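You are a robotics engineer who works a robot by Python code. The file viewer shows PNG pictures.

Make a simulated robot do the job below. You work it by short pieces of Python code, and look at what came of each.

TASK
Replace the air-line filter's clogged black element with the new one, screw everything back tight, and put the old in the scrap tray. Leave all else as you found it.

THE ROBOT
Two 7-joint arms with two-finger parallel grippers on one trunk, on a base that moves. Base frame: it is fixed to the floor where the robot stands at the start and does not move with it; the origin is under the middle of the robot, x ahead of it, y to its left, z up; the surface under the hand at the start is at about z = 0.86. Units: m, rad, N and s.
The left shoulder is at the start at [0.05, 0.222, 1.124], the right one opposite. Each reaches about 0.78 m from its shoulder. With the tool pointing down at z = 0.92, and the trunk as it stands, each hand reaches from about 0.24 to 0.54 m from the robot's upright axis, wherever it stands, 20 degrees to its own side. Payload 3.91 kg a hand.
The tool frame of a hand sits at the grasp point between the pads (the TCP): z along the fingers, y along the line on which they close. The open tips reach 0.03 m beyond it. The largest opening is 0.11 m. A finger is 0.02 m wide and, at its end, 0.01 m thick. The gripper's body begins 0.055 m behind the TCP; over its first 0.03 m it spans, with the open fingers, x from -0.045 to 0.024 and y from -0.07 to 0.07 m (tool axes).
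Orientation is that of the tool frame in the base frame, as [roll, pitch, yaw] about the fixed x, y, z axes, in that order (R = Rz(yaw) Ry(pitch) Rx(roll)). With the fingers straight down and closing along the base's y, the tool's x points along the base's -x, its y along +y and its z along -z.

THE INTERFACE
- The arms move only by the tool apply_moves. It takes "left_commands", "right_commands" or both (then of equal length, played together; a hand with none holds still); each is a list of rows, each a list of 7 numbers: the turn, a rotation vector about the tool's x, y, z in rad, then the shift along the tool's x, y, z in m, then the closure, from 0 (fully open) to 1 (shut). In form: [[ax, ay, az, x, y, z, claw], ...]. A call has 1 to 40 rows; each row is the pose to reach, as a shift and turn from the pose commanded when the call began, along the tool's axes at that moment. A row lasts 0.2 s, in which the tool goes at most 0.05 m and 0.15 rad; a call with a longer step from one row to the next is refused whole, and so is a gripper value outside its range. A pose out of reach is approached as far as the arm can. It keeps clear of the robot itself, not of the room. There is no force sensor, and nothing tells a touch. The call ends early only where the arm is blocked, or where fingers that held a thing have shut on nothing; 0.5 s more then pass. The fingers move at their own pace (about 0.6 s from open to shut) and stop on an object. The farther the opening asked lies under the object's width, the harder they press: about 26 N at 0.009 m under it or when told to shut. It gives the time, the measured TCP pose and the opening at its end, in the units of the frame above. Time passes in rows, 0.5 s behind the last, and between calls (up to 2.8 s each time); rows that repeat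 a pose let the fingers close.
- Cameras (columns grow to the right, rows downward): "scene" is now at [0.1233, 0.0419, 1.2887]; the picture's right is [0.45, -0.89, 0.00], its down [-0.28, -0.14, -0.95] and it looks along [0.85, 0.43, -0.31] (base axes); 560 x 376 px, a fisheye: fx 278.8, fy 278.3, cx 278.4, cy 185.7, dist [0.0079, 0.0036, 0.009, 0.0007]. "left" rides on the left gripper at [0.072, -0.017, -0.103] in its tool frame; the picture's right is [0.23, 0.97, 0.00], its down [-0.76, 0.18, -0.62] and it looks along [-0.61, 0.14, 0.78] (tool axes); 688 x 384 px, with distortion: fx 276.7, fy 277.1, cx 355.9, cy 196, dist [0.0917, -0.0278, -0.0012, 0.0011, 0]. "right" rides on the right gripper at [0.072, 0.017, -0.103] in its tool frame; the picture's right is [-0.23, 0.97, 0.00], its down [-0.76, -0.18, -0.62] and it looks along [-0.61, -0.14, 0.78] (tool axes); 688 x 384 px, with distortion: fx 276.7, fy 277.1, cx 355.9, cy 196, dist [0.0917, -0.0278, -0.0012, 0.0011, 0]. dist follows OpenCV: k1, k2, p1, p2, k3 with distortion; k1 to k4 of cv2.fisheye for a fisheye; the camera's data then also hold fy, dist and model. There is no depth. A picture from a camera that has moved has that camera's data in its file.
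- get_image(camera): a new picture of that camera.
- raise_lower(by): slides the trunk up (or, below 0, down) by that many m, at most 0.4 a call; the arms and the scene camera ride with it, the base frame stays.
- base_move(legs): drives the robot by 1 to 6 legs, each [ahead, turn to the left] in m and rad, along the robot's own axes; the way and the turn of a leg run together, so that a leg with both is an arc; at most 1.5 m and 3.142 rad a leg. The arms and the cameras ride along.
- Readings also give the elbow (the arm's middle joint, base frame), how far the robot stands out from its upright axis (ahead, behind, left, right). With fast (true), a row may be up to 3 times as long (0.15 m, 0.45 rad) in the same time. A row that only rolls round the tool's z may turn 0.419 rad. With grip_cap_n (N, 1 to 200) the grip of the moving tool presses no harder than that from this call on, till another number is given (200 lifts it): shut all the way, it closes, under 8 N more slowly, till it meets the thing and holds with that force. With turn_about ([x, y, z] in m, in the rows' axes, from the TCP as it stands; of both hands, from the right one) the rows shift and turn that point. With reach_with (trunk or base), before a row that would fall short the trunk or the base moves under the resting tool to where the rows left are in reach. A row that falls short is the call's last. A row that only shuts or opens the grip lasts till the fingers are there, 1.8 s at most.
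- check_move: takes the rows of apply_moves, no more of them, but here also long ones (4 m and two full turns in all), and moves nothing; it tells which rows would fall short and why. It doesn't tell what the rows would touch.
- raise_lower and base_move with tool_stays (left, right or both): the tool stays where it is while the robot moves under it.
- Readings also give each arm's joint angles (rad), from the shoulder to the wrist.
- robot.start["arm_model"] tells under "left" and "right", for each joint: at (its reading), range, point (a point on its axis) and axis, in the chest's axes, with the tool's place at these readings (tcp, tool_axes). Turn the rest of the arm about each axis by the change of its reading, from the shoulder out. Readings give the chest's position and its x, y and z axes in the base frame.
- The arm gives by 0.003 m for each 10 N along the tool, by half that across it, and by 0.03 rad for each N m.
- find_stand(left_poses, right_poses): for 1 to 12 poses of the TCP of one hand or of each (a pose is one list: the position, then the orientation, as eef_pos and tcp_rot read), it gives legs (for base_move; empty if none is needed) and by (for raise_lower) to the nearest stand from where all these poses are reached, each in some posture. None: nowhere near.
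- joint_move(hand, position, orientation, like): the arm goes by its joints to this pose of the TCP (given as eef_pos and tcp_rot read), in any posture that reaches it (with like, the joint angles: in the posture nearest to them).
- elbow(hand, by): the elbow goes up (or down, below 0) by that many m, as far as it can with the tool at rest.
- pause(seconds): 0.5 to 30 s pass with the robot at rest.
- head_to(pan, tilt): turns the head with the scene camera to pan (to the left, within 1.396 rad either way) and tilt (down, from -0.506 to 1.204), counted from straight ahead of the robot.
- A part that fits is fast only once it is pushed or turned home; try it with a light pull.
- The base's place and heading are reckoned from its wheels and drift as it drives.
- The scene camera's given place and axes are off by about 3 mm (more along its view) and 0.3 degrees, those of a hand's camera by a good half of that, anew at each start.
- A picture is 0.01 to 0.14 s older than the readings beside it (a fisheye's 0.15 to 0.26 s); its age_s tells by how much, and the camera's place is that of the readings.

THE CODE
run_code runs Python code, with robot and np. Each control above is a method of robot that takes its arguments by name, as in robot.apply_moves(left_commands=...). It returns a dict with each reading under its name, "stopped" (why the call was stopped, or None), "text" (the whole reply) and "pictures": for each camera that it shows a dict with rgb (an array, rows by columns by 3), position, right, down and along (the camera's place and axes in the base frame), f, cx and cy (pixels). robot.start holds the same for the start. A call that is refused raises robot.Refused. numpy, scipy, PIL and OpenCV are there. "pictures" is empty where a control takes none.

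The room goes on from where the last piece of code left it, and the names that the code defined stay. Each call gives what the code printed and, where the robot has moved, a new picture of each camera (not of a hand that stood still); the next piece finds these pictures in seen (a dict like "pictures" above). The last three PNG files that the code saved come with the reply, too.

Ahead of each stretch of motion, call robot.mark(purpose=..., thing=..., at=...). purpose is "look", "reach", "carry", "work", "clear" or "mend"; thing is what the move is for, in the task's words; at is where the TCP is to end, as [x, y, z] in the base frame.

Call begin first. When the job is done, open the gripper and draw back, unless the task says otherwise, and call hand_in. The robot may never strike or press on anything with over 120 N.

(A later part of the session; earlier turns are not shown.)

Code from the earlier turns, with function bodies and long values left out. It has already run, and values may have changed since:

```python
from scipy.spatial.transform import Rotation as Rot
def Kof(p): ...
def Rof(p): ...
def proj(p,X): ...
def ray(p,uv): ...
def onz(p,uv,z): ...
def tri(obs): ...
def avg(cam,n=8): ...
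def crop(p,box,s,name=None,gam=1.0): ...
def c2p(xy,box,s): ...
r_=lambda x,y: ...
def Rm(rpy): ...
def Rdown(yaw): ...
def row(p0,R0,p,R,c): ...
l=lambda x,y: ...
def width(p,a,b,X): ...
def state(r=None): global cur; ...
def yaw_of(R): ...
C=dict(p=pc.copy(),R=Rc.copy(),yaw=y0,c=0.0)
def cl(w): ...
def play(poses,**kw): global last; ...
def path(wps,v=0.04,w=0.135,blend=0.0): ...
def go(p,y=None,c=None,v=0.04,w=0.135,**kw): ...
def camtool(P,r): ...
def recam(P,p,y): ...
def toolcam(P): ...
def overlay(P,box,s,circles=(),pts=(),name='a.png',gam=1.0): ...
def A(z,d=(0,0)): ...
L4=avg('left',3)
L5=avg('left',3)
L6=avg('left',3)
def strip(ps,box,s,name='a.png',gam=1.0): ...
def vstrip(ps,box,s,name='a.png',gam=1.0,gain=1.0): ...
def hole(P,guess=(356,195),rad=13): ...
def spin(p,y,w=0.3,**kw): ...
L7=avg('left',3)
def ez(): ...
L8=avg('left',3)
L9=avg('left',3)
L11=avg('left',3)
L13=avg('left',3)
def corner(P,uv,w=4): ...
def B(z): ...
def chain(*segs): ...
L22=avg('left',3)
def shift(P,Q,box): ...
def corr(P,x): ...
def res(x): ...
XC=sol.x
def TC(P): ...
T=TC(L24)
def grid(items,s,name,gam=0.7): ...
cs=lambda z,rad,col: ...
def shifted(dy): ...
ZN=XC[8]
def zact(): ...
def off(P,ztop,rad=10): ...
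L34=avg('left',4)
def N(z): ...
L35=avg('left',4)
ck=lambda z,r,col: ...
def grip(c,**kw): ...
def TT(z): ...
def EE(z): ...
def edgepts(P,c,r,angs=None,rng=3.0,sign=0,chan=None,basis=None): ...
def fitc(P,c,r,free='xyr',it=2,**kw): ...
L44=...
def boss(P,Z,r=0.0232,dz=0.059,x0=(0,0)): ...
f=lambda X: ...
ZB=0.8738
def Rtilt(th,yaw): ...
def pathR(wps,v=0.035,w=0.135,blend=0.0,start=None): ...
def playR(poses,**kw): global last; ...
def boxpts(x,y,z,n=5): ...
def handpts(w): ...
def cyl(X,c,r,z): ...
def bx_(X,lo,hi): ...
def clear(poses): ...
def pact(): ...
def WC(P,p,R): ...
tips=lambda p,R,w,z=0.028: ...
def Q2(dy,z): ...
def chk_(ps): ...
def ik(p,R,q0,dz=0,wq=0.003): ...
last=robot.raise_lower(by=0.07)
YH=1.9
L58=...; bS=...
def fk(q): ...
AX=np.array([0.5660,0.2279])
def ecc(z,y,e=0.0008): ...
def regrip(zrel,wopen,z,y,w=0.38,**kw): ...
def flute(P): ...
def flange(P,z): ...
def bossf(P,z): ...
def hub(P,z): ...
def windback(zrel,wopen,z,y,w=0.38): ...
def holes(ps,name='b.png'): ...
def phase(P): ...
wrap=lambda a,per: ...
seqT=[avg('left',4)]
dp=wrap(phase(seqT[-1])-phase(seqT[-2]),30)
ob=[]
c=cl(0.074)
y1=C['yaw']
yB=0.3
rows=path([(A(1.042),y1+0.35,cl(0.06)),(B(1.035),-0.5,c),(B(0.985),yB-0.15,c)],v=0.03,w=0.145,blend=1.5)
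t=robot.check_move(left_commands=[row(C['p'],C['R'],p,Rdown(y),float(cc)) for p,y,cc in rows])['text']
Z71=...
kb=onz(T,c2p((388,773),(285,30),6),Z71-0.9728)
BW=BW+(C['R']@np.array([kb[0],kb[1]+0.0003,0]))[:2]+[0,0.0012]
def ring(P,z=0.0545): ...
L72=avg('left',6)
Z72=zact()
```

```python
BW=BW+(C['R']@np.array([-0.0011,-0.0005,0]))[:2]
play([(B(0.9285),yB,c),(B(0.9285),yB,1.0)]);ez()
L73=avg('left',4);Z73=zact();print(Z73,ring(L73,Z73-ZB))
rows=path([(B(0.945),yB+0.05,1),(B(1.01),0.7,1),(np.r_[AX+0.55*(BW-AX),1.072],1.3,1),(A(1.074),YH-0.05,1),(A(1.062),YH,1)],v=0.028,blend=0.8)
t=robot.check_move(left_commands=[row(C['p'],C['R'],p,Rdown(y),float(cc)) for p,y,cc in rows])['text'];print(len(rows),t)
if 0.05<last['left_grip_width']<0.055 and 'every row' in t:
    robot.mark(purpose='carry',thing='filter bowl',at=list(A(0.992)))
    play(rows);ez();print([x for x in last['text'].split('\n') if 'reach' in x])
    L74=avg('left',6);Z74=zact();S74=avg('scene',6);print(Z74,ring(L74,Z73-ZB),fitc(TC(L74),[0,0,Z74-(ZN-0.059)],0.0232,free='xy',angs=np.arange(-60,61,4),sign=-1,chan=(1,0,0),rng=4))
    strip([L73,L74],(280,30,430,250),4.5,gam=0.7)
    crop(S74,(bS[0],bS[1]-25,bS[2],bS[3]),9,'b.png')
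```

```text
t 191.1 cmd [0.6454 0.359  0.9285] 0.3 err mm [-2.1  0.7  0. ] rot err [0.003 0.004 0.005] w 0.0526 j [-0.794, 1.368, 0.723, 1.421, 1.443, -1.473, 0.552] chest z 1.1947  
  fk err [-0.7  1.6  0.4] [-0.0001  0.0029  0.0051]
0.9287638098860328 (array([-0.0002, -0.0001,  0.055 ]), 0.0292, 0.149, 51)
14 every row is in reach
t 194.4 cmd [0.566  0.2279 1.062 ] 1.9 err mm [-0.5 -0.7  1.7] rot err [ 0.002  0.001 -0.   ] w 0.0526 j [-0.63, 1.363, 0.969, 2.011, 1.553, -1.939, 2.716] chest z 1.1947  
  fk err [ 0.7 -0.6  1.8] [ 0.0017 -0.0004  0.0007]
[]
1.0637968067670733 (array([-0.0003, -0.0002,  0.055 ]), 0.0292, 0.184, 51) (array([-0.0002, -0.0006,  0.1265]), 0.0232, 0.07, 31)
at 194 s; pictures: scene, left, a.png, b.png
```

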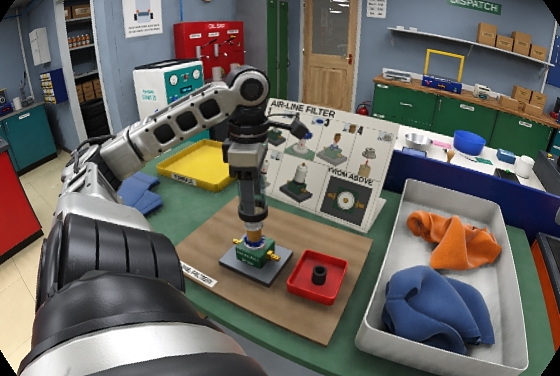

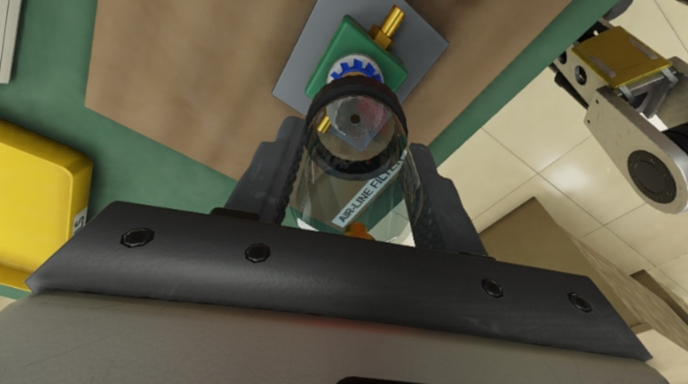

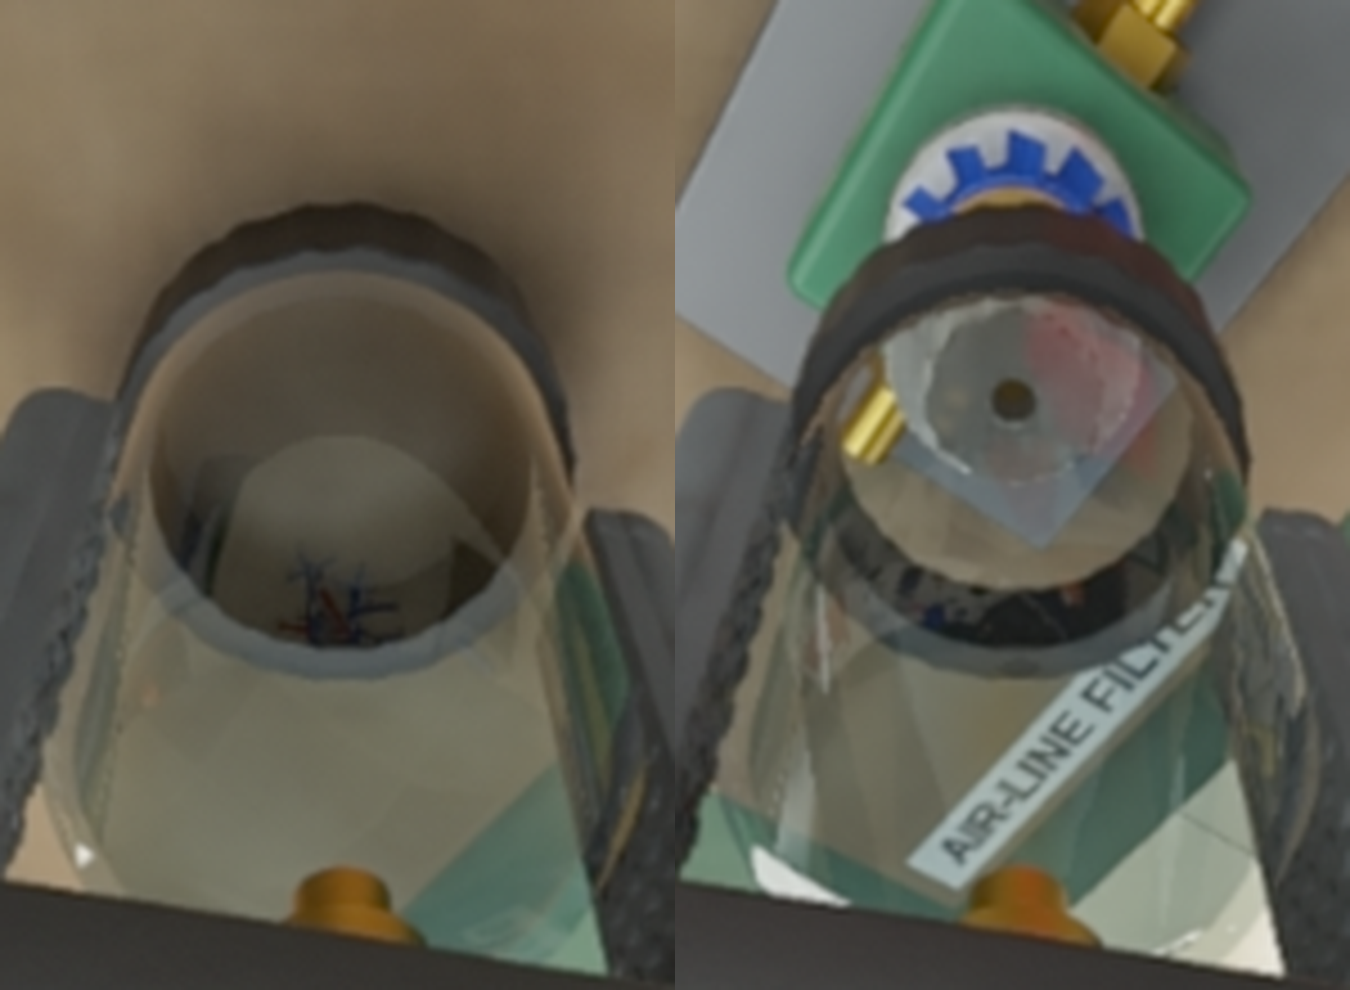

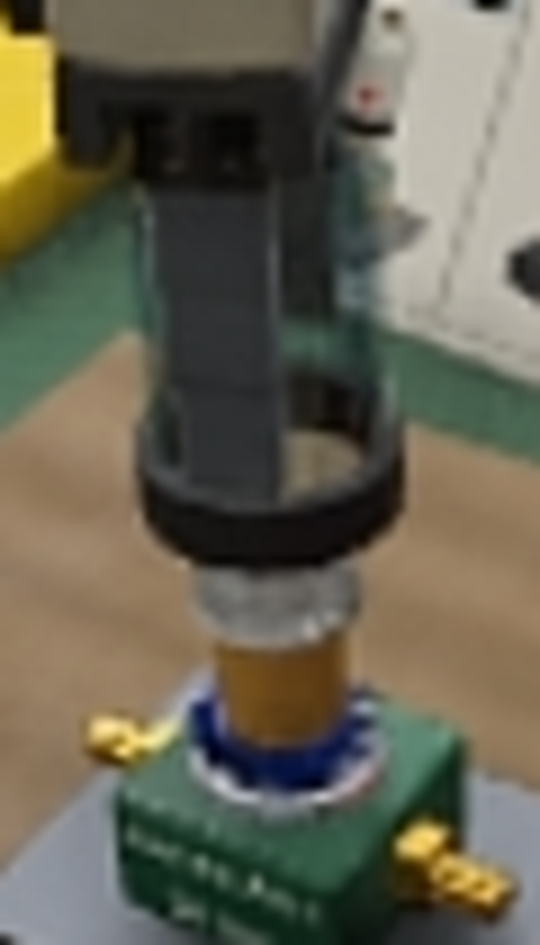

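```python
for P,Z,up in ((L5,0.984,0),(L7,0.9862,0.0017),(L9,0.9891,0.0035),(L11,0.9885,0.0035),(L13,0.9906,0.0052)):
    zh=Z-ZN;h=onz(T,hole(P,proj(T,[0,0,zh])[0],13)[:2],zh);rg=ring(P,Z-(ZB+0.0565+up))[0];print(np.round(h*1e3,1),np.round(rg*1e3,1),np.round((h-rg)[:2]*1e3,1))
AX=AX+(C['R']@np.array([-0.0002,-0.0003,0]))[:2]
play([(A(z),YH,1) for z in (1.056,1.048,1.040,1.032,1.022,1.013,1.008)]);ez()
L75=avg('left',6);Z75=zact();S75=avg('scene',6);d=off(L75,ZN,12);print(Z75,ring(L75,Z73-ZB))
strip([L74,L75],(280,50,430,250),4.5,gam=0.7)
crop(S75,bS,11,'b.png')
```

```text
[ -0.4  -0.  -12.3] [ 0.4 -0.2 53.7] [-0.7  0.2]
[ -0.9  -0.  -10.1] [ 0.3 -0.1 54.2] [-1.1  0.1]
[-0.3 -0.1 -7.2] [ 0.6 -0.3 55.3] [-0.9  0.2]
[-0.3 -0.  -7.8] [ 0.2 -0.3 54.7] [-0.5  0.3]
[-0.5 -0.1 -5.7] [ 0.1 -0.3 55.1] [-0.6  0.2]
t 196.3 cmd [0.5662 0.2282 1.008 ] 1.9 err mm [-1.1 -0.3 -0.2] rot err [0.002 0.    0.002] w 0.0526 j [-0.733, 1.306, 0.897, 2.033, 1.457, -1.787, 2.686] chest z 1.1939  
  fk err [0.1 0.5 0.7] [ 0.0002 -0.0008 -0.    ]
  hole px [355.29 163.61   6.49] tool mm [ 0.2 -0.2 12.1] base mm [-0.  -0.2]
1.0083680792495462 (array([-0.0002, -0.0003,  0.055 ]), 0.0292, 0.162, 51)
at 196 s; pictures: scene, left, a.png, b.png
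```

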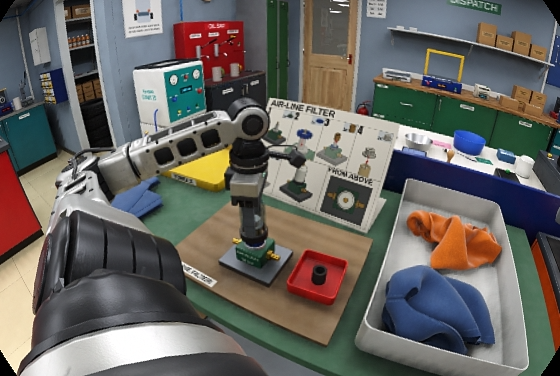

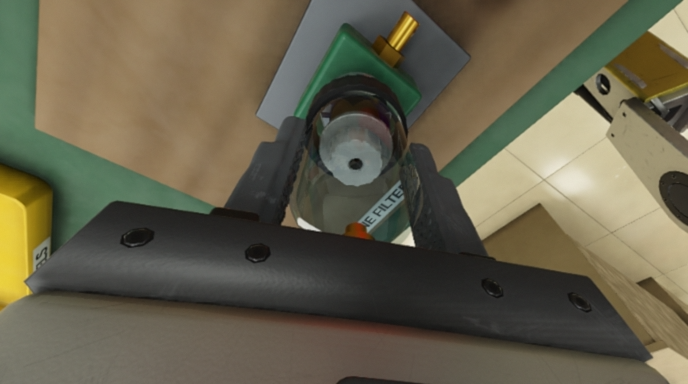

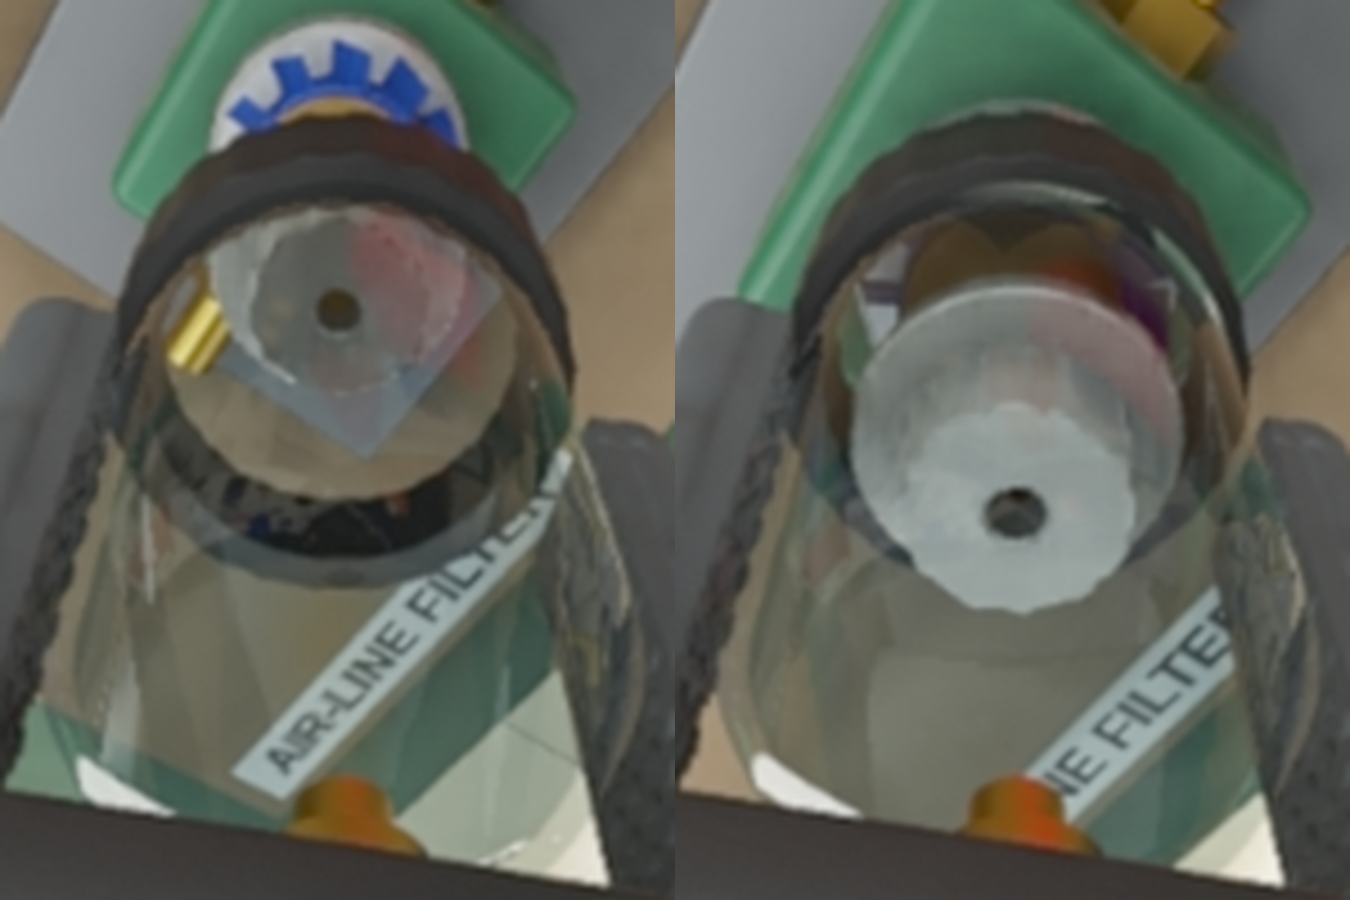

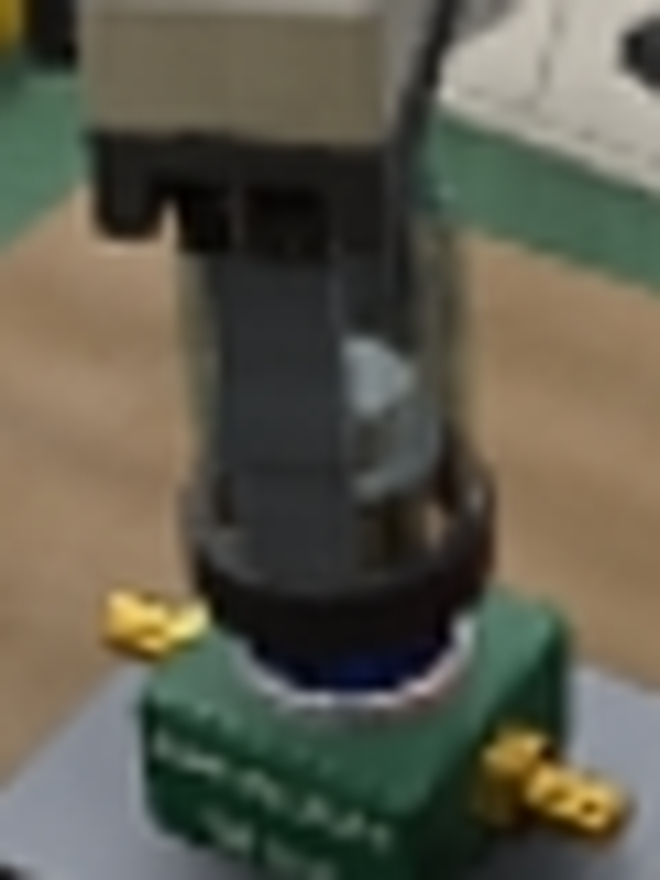

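```python
AXb=AX.copy();dd=(C['R']@np.array([0.0008,-0.0001,0]))[:2]
play([(A(z,dd),YH,1) for z in (1.004,1.000,0.996,0.993,0.991,0.989)]);ez()
L76=avg('left',6);Z76=zact();S76=avg('scene',6);d=off(L76,ZN,12);print(Z76,ring(L76,Z73-ZB))
strip([L13,L76],(280,50,430,250),4.5,gam=0.7)
crop(S76,bS,11,'b.png')
```

```text
t 197.6 cmd [0.5666 0.2275 0.989 ] 1.9 err mm [-0.3  0.4  1.8] rot err [0.    0.002 0.002] w 0.0526 j [-0.745, 1.3, 0.852, 2.028, 1.431, -1.737, 2.681] chest z 1.1939  
  fk err [0.6 0.7 2.9] [0.0001 0.001  0.    ]
  hole px [355.51 186.29   6.93] tool mm [-1.   0.2 -4.8] base mm [-0.8  0.8]
0.9915144526633662 (array([-0.0001, -0.0002,  0.055 ]), 0.0292, 0.152, 51)
at 198 s; pictures: scene, left, a.png, b.png
```

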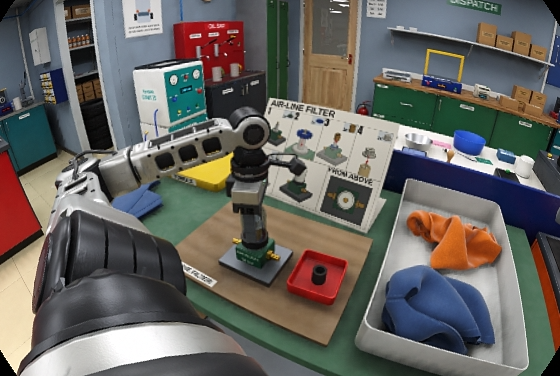

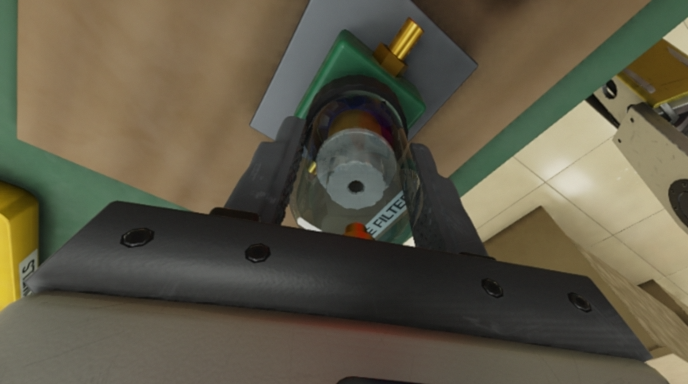

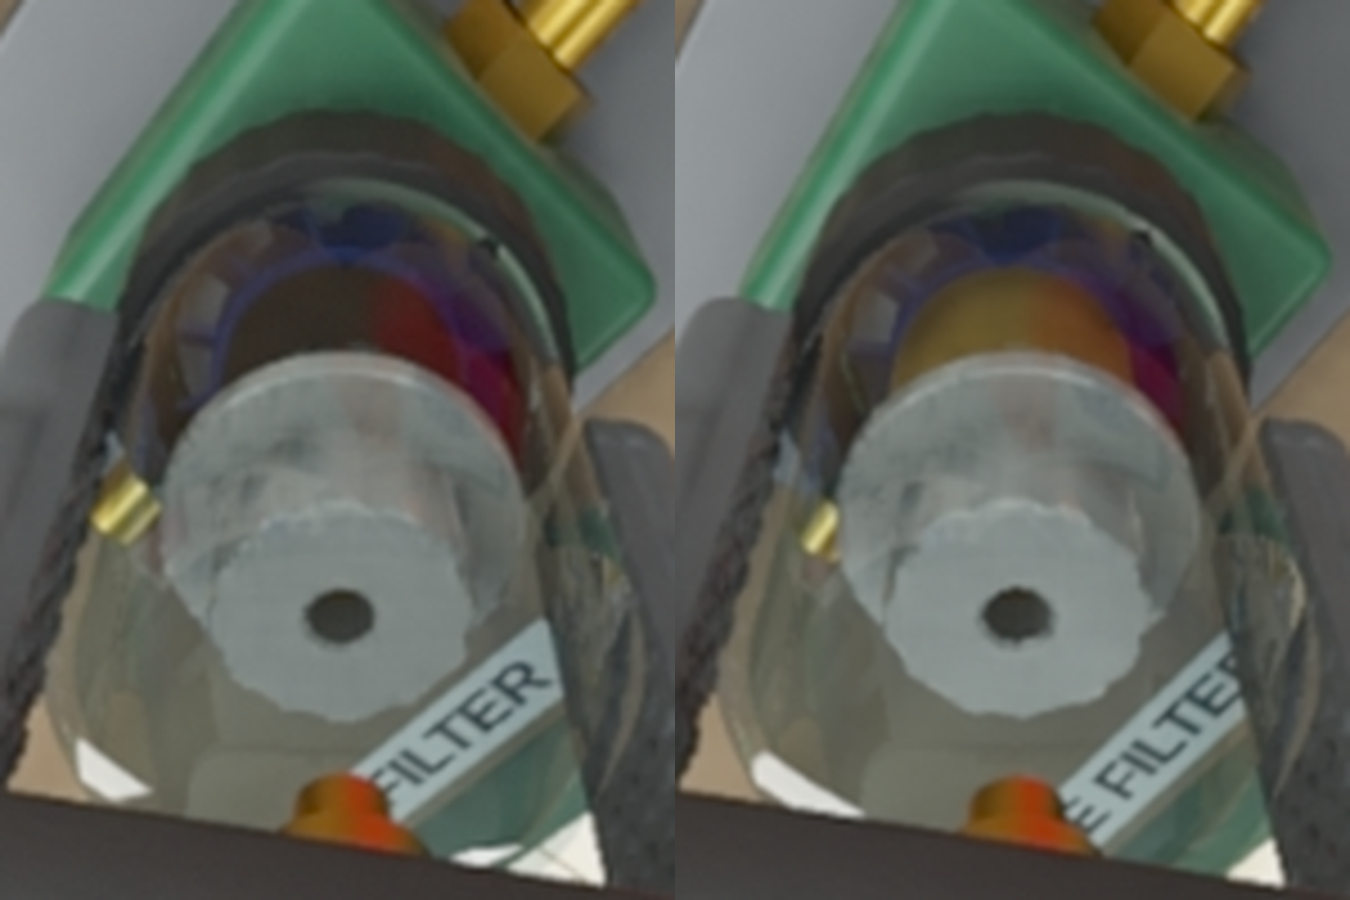

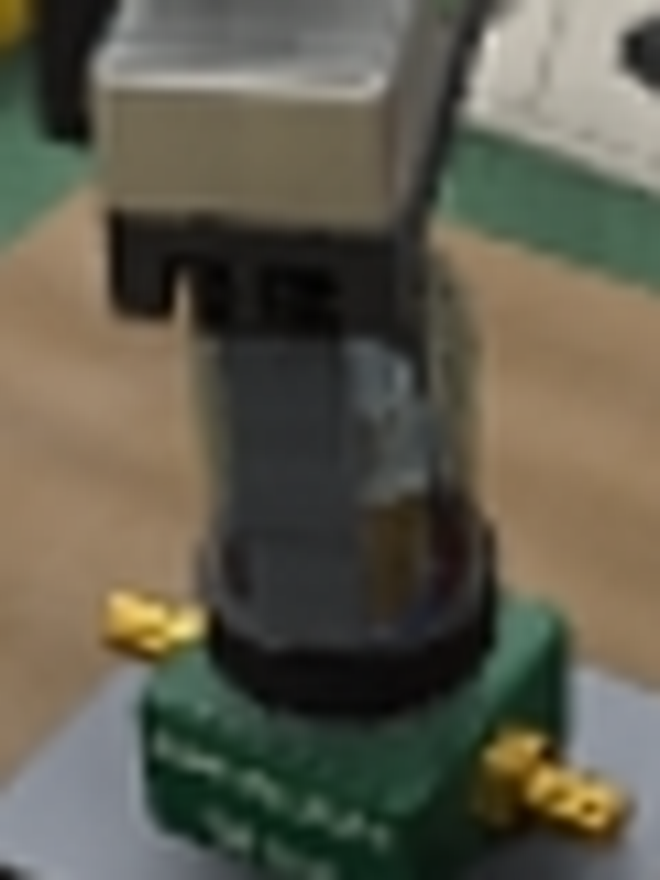

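```python
AX=np.array([0.5661,0.2278])
def rphase(P):
    Tc=TC(P);c0=ring(P,0.055)[0]
    pts=edgepts(Tc,c0,0.0292,angs=np.arange(-52,53,1),rng=3,sign=1,chan=(-0.6,1,0));D=ray(Tc,pts)
    X=Tc['position']+D*((c0[2]-Tc['position'][2])/D[:,2])[:,None]-c0;a=np.arctan2(X[:,1],X[:,0]);r=np.hypot(X[:,0],X[:,1]);out=[]
    for n in (18,20,22,24):
        M=np.c_[np.ones(len(a)),np.cos(a),np.sin(a),np.cos(n*a),np.sin(n*a)];k=np.linalg.lstsq(M,r,rcond=None)[0]
        out.append((n,round(float(np.degrees(np.arctan2(k[4],k[3]))/n),1),round(float(np.hypot(k[3],k[4])*1e3),2)))
    return out
for P in (L4,L5,L6,L7,L8,L9,L11,L13,L76): print(rphase(P))
robot.mark(purpose='work',thing='filter bowl',at=list(A(0.985)))
spin(A(0.9878),-3.6,w=0.3);ez()
L77=avg('left',4);Z77=zact();d=off(L77,ZN,12);print(Z77,ring(L77,Z73-ZB),rphase(L77))
vstrip([L76,L77],(300,68,416,118),10,gam=0.8,gain=2.2)
```

```text
[(18, -8.6, 0.04), (20, -8.1, 0.03), (22, 2.9, 0.09), (24, 2.4, 0.14)]
[(18, -8.2, 0.04), (20, -6.6, 0.03), (22, 2.8, 0.09), (24, 2.7, 0.16)]
[(18, -4.2, 0.05), (20, -7.5, 0.02), (22, 3.6, 0.08), (24, 2.3, 0.13)]
[(18, -7.1, 0.02), (20, -8.4, 0.02), (22, 2.7, 0.09), (24, 2.4, 0.14)]
[(18, 5.0, 0.02), (20, -2.5, 0.03), (22, -7.8, 0.07), (24, 7.3, 0.17)]
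[(18, 5.1, 0.02), (20, -2.2, 0.02), (22, -7.3, 0.08), (24, -7.3, 0.17)]
[(18, 0.9, 0.05), (20, 0.1, 0.06), (22, 7.7, 0.05), (24, 7.2, 0.17)]
[(18, 1.3, 0.04), (20, 1.2, 0.05), (22, -8.0, 0.06), (24, -7.2, 0.17)]
[(18, 0.9, 0.03), (20, 4.8, 0.05), (22, 8.1, 0.1), (24, -6.9, 0.16)]
t 202.0 cmd [0.5661 0.2278 0.9878] -3.6 err mm [-0.1 -0.2  1.9] rot err [-0.003  0.     0.005] w 0.0526 j [-0.85, 1.316, 0.923, 2.03, 1.447, -1.695, -2.812] chest z 1.1942  
  fk err [0.2 0.7 1. ] [-0.0013  0.0011  0.0043]
  hole px [355.35 188.65   7.05] tool mm [-0.6  0.  -7.2] base mm [-0.6 -0. ]
0.9891310137367827 (array([-0.0001, -0.0003,  0.055 ]), 0.0292, 0.153, 51) [(18, 2.1, 0.03), (20, 4.5, 0.03), (22, 8.1, 0.1), (24, -7.1, 0.16)]
at 202 s; pictures: scene, left, a.png
```

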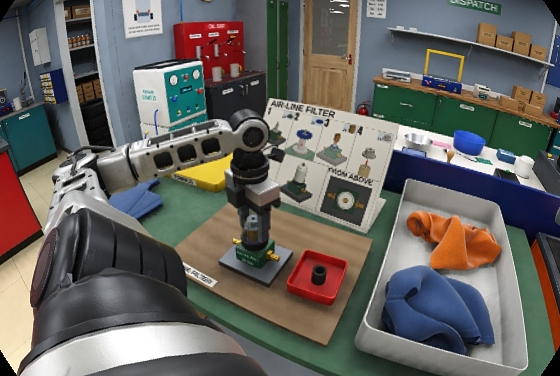

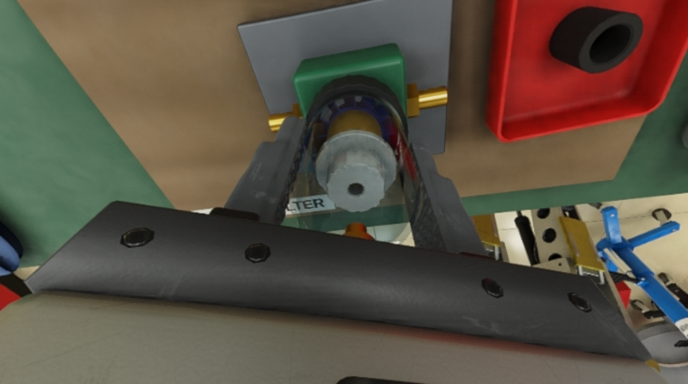

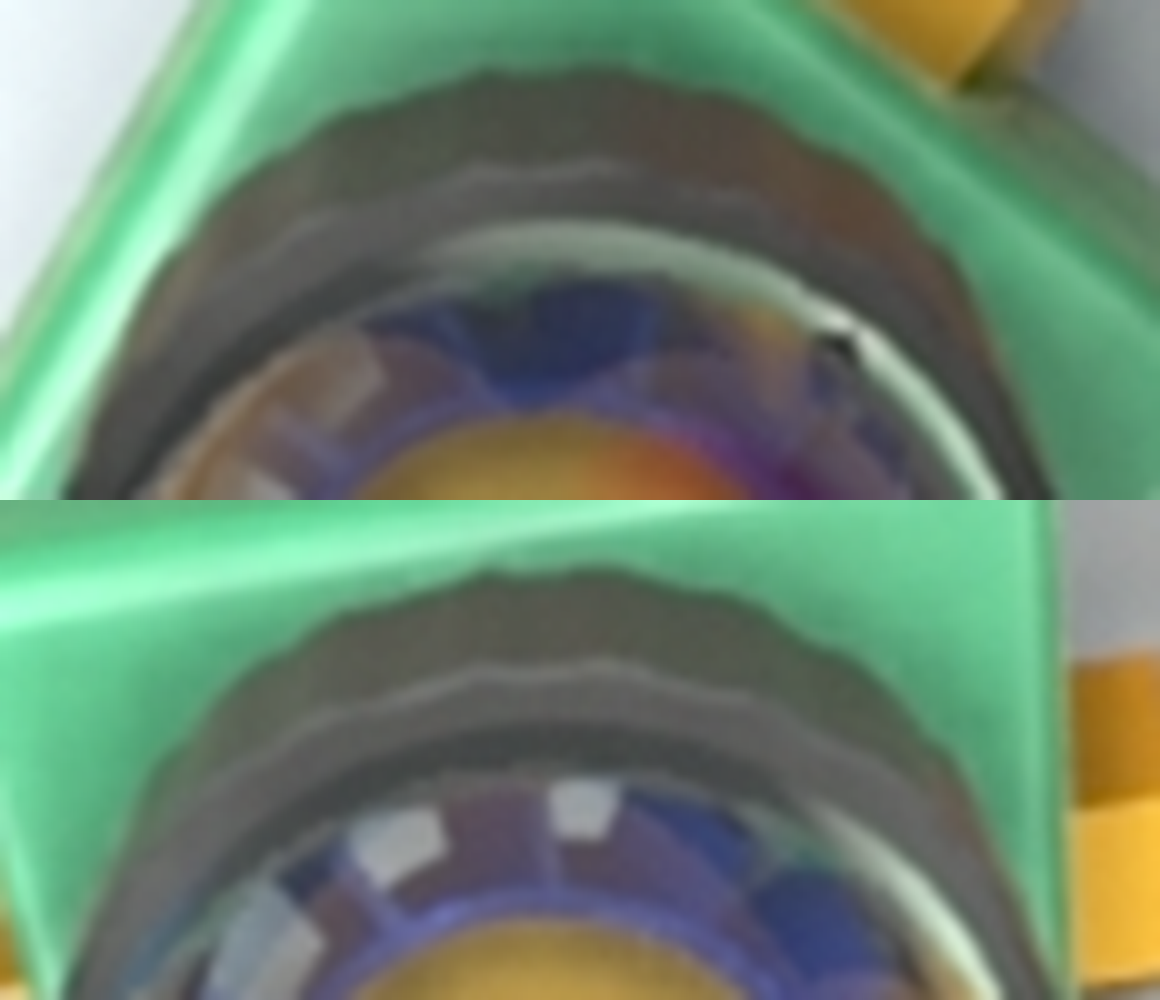

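```python
rp=lambda P:rphase(P)[3][1]
zz=0.9889
for k in range(2):
    windback(zz,0.064,zz,YH)
    grip(1.0,grip_cap_n=12);ez()
    La=avg('left',3);ha=hole(La,(355,189+2*k));print(zact(),ha,rp(La))
    if last['stopped']: break
    zz-=0.00175
    spin(A(zz-0.0004),-3.6,w=0.3);ez()
    Lb=avg('left',3);hb=hole(Lb,(355,191+2*k));print(zact(),hb,rp(Lb))
    if last['stopped'] or abs(wrap(rp(Lb)-rp(La),15))>3: break
S78=avg('scene',6)
vstrip([La,Lb],(300,68,416,118),10,gam=0.8,gain=2.2)
strip([S76,S78],bS,10,'b.png')
```

```text
t 206.1 cmd [0.5661 0.2278 0.9889] 1.9 err mm [0.  0.6 0.8] rot err [-0.002  0.002  0.009] w 0.0647 j [-0.634, 1.265, 0.77, 2.03, 1.401, -1.777, 2.683] chest z 1.1937  
t 207.2 cmd [0.5661 0.2278 0.9889] 1.9 err mm [0.4 0.7 0.7] rot err [-0.001  0.002  0.006] w 0.0528 j [-0.632, 1.267, 0.77, 2.03, 1.4, -1.777, 2.677] chest z 1.1937  
  fk err [ 1.  -0.1  1.9] [-0.0022 -0.0016  0.0029]
0.9903874451428843 [355.1003 188.5428   6.9552] -6.2
t 211.6 cmd [0.5661 0.2278 0.9867] -3.6 err mm [0.2 0.7 0.9] rot err [-0.004  0.001 -0.001] w 0.0528 j [-0.794, 1.306, 0.878, 2.028, 1.433, -1.707, -2.82] chest z 1.1944  
  fk err [1.4 0.5 1.4] [-0.0025 -0.0029 -0.0005]
0.9879820359855014 [355.1276 190.8561   7.0178] -6.0
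t 215.9 cmd [0.5661 0.2278 0.9871] 1.9 err mm [-1.1 -0.8  0.1] rot err [0.002 0.003 0.006] w 0.064 j [-0.611, 1.26, 0.742, 2.025, 1.388, -1.78, 2.676] chest z 1.1947  
t 216.9 cmd [0.5661 0.2278 0.9871] 1.9 err mm [-1.3 -1.   0.1] rot err [0.002 0.002 0.006] w 0.0529 j [-0.613, 1.26, 0.742, 2.026, 1.386, -1.78, 2.674] chest z 1.1947  
  fk err [ 0.8  0.9 -1. ] [0.0044 0.004  0.0038]
0.9865221349387071 [355.6307 192.2312   7.1366] -5.8
t 221.4 cmd [0.5661 0.2278 0.985 ] -3.6 err mm [-1.1 -0.3  0.9] rot err [-0.001  0.    -0.005] w 0.0528 j [-0.824, 1.307, 0.89, 2.03, 1.435, -1.691, -2.822] chest z 1.1957  
  fk err [-0.1  0.6 -0.5] [-0.0033  0.0012 -0.0032]
0.984934734915003 [355.1441 194.6983   7.253 ] -6.0
at 221 s; pictures: scene, left, a.png, b.png
```

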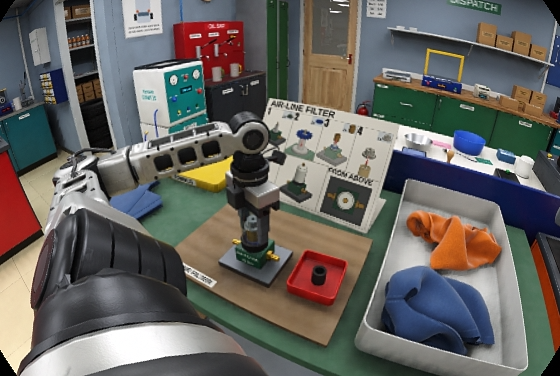

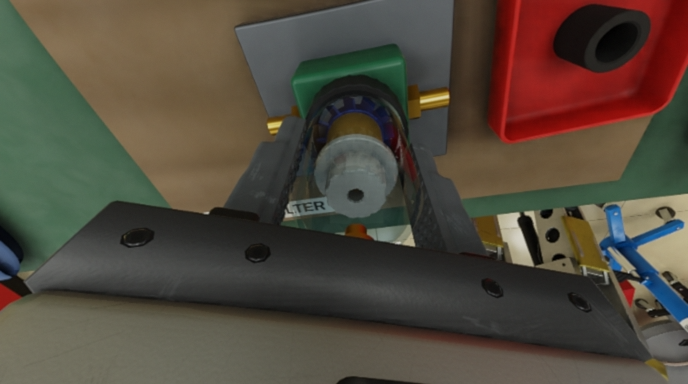

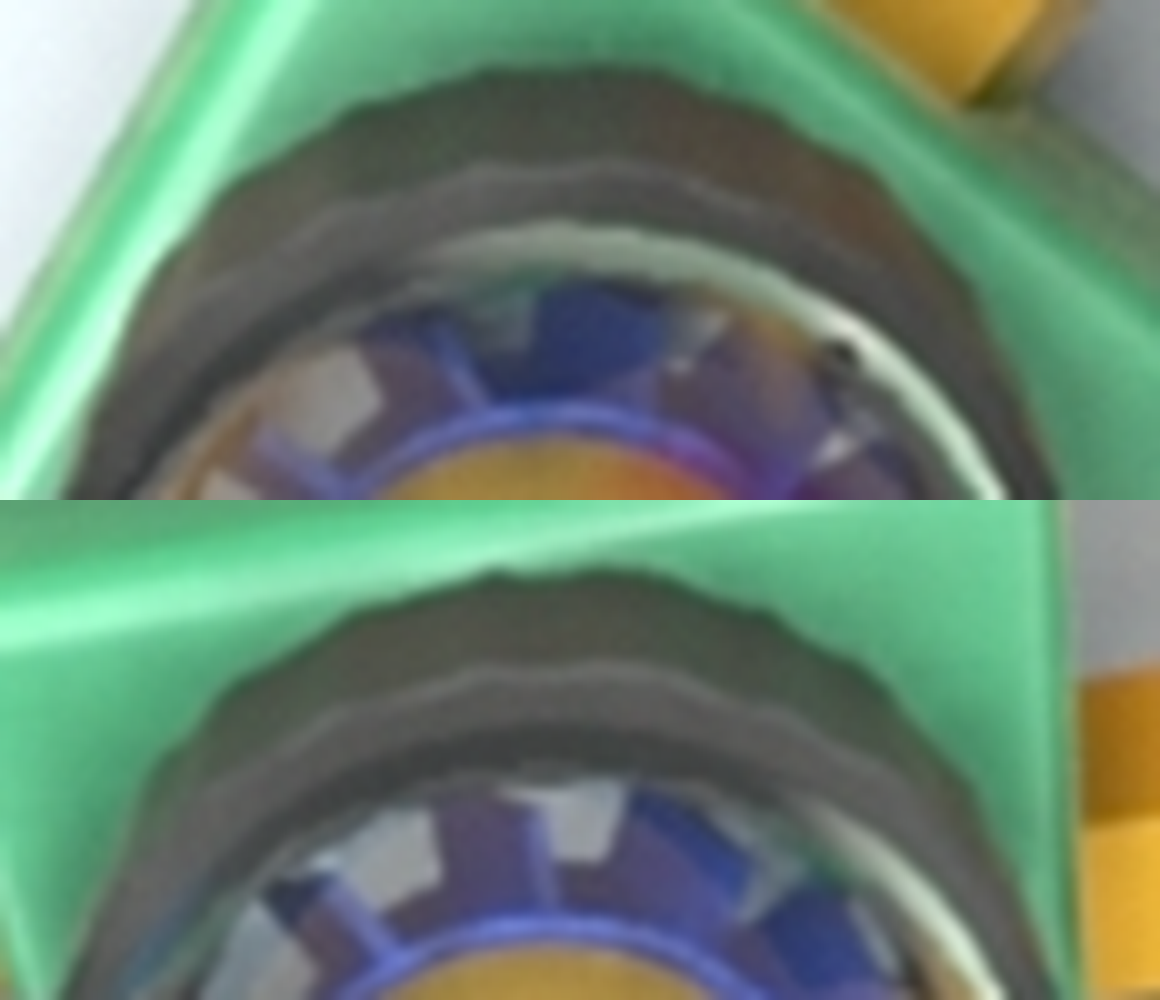

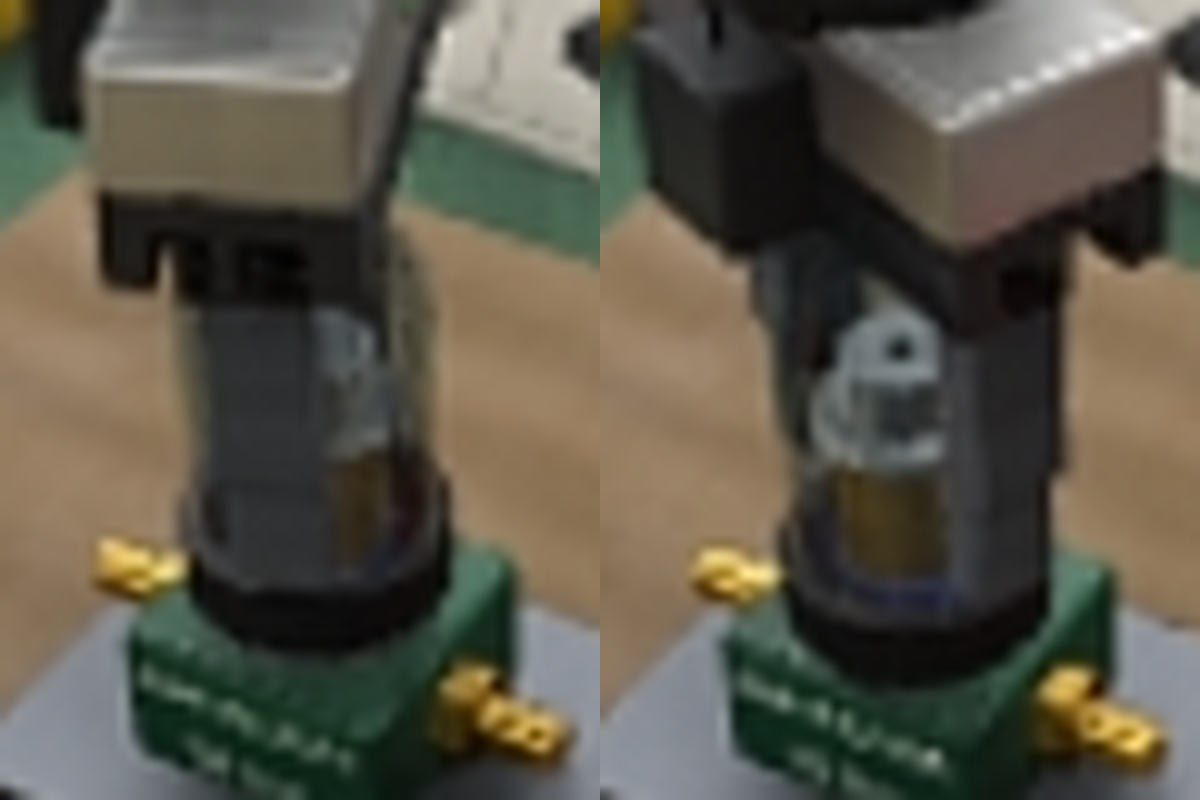

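```python
windback(C['p'][2],0.064,0.9853,YH)
grip(1.0);ez()
sq=[avg('left',3)];print(zact(),hole(sq[-1],(355,195)),rp(sq[-1]))
for k,st_ in enumerate((1.44,0.654,0.654,0.654,0.654)):
    yy=C['yaw']-st_
    spin(A(0.9851-(YH-yy)*0.00032),yy,w=0.2);ez()
    sq.append(avg('left',4));dp=wrap(rp(sq[-1])-rp(sq[-2]),15);print(zact(),hole(sq[-1],(355,195)),rphase(sq[-1])[3],'change',dp)
    if abs(dp)>2.5 or last['stopped']: break
S79=avg('scene',6)
vstrip(sq[-3:],(300,68,416,108),9,gam=0.8,gain=2.2)
strip([S78,S79],bS,10,'b.png')
```

```text
t 225.5 cmd [0.5661 0.2278 0.9853] 1.9 err mm [-0.3  0.7  1.2] rot err [0.001 0.002 0.009] w 0.0635 j [-0.637, 1.271, 0.756, 2.025, 1.396, -1.766, 2.681] chest z 1.1925  
t 226.5 cmd [0.5661 0.2278 0.9853] 1.9 err mm [-0.4  0.7  1.2] rot err [0.001 0.002 0.009] w 0.0525 j [-0.637, 1.269, 0.757, 2.026, 1.395, -1.768, 2.681] chest z 1.1926  
  fk err [0.7 0.4 0.8] [0.0032 0.0049 0.0074]
0.9862482438198263 [355.1039 193.707    7.1107] -4.9
t 228.7 cmd [0.5661 0.2278 0.9846] 0.46 err mm [-0.5  0.9  1.5] rot err [-0.001  0.003  0.004] w 0.0525 j [-0.677, 1.278, 0.785, 2.026, 1.403, -1.749, 1.236] chest z 1.1923  
  fk err [1.  0.6 1.1] [0.0014 0.0021 0.002 ]
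0.9858779079932006 [355.4364 194.1295   7.3821] (24, -6.0, 0.16) change -1.0999999999999996
t 230.1 cmd [0.5661 0.2278 0.9844] -0.194 err mm [0.1 0.9 1.6] rot err [0.001 0.002 0.002] w 0.0525 j [-0.714, 1.288, 0.808, 2.026, 1.41, -1.731, 0.586] chest z 1.1926  
  fk err [1.1 0.6 0.5] [0.0017 0.001  0.0034]
0.9852864458175898 [355.3666 194.2547   7.1527] (24, -4.7, 0.18) change 1.3000000000000007
t 231.6 cmd [0.5661 0.2278 0.9842] -0.848 err mm [-0.4  0.8  0.2] rot err [0.001 0.    0.02 ] w 0.0526 j [-0.71, 1.283, 0.806, 2.028, 1.407, -1.731, -0.052] chest z 1.1925  
  fk err [0.9 0.5 0.3] [-0.0009 -0.0012  0.0208]
0.9844961604856849 [355.0471 196.0818   7.1223] (24, 4.2, 0.16) change -6.100000000000001
at 232 s; pictures: scene, left, a.png, b.png
```

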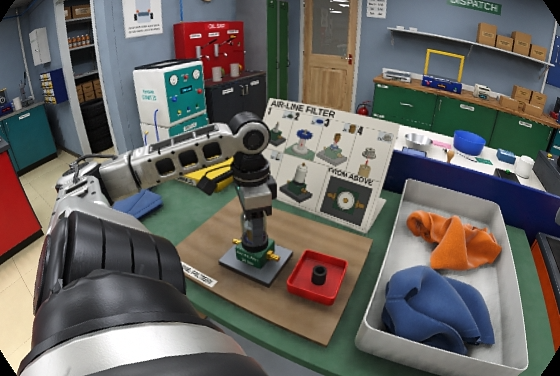

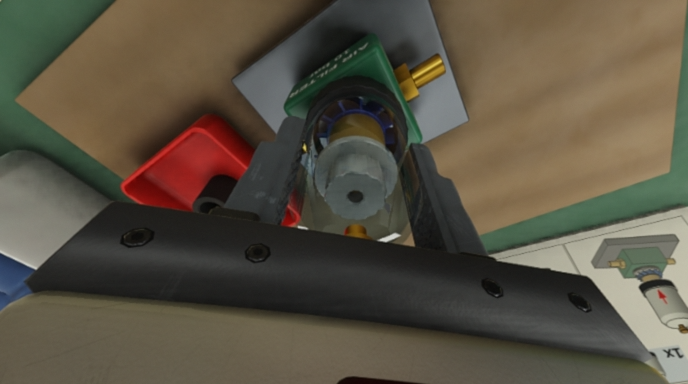

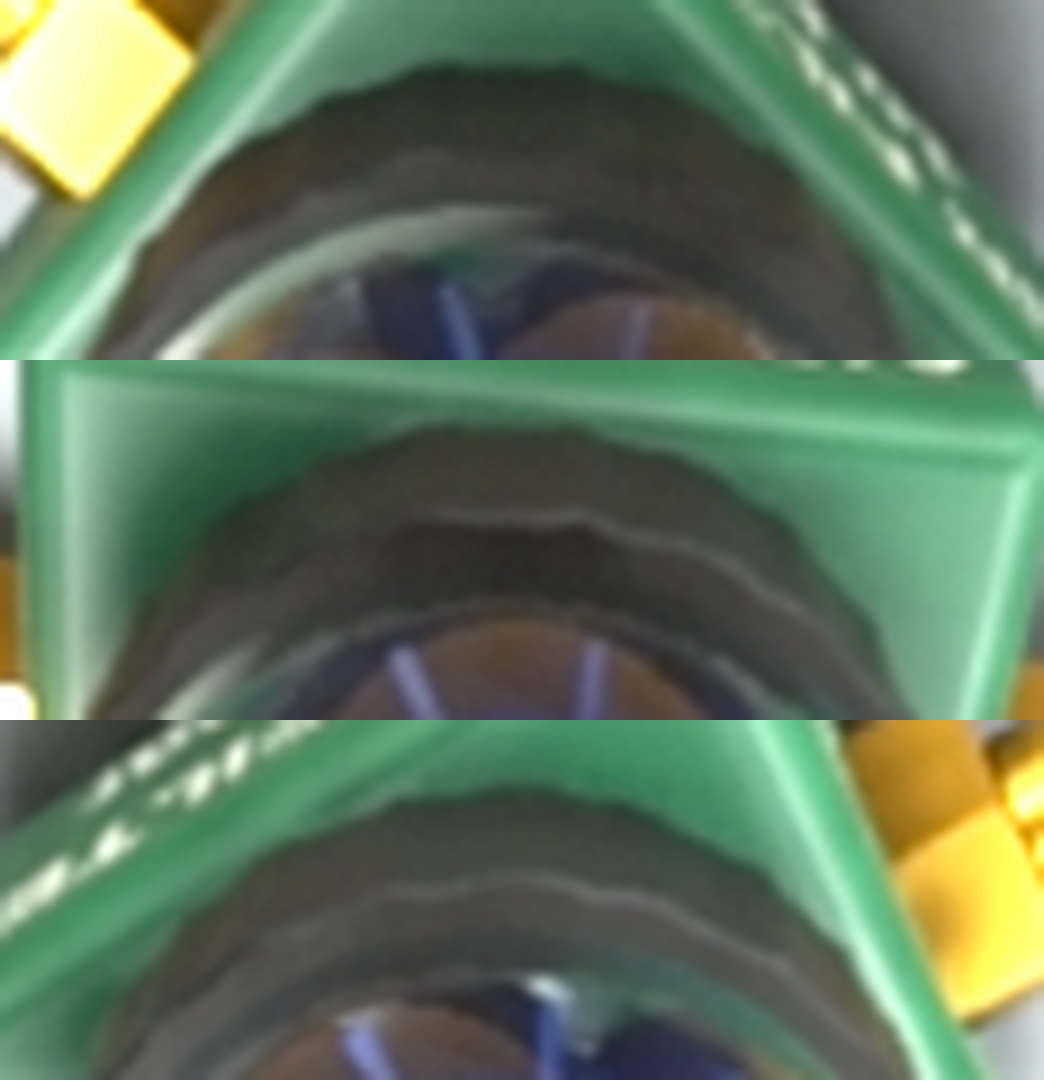

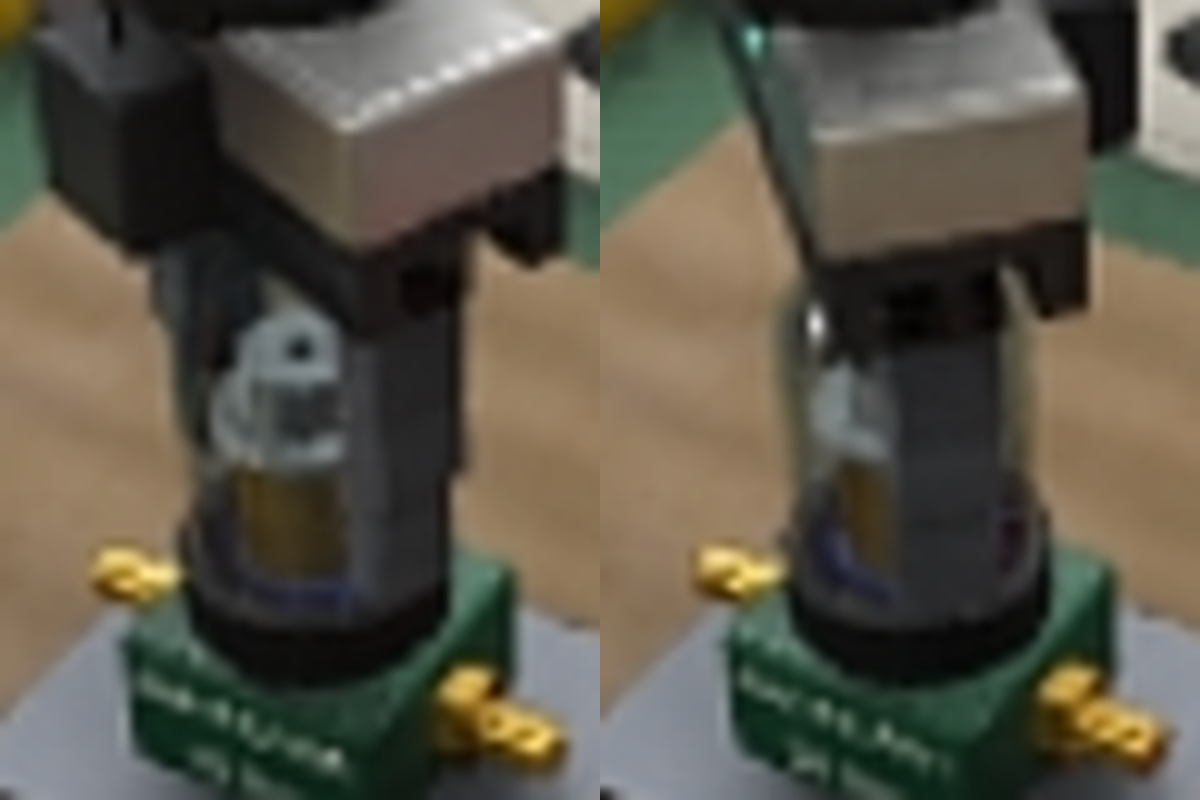

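```python
def wph(P): return round((rp(P)-np.degrees(C['yaw']+Rot.from_matrix(pact()[1]@C['R'].T).as_rotvec()[2]))%15,1)
print('start world phase',round((rp(L5)-np.degrees(-3.55+0.004))%15,1),'now',wph(sq[-1]))
grip(1.0,grip_cap_n=200)
st2=[avg('left',4)];print(rp(st2[-1]),wph(st2[-1]))
for k in range(3):
    y1=C['yaw'];p1=C['p'].copy();play([(p1,y1-0.06,1),(p1,y1-0.12,1)]);ez()
    st2.append(avg('left',4));dp=wrap(rp(st2[-1])-rp(st2[-2])+3,15)-3;print(rphase(st2[-1])[3],'change',dp,'world',wph(st2[-1]),hole(st2[-1],(355,195)))
    if dp<-5.5 or last['stopped']: break
S80=avg('scene',6)
vstrip(st2[-3:],(300,68,416,108),9,gam=0.8,gain=2.2)
strip([S79,S80],(205,185,305,295),7,'b.png')
```

```text
start world phase 10.9 now 6.6
t 232.1 cmd [0.5661 0.2278 0.9842] -0.848 err mm [-0.4  0.8  0.2] rot err [-0.    -0.001  0.019] w 0.0522 j [-0.71, 1.283, 0.806, 2.028, 1.407, -1.731, -0.054] chest z 1.1926  
4.2 6.7
t 232.9 cmd [0.5661 0.2278 0.9842] -0.968 err mm [-0.2  1.   0.2] rot err [-0.     0.002  0.034] w 0.0525 j [-0.752, 1.293, 0.836, 2.028, 1.417, -1.716, -0.155] chest z 1.1926  
  fk err [0.7 0.8 0.2] [-0.0005 -0.0002  0.0358]
(24, 2.7, 0.17) change -1.5 world 11.2 [355.1008 195.5997   7.2489]
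t 233.6 cmd [0.5661 0.2278 0.9842] -1.088 err mm [ 0.3  1.1 -0.4] rot err [ 0.001 -0.     0.022] w 0.0525 j [-0.75, 1.295, 0.833, 2.026, 1.417, -1.716, -0.286] chest z 1.1926  
  fk err [1.1 0.8 0.1] [0.0008 0.0005 0.0248]
(24, -3.9, 0.16) change -6.6 world 12.1 [355.0183 196.5111   7.2592]
at 234 s; pictures: scene, left, a.png, b.png
```

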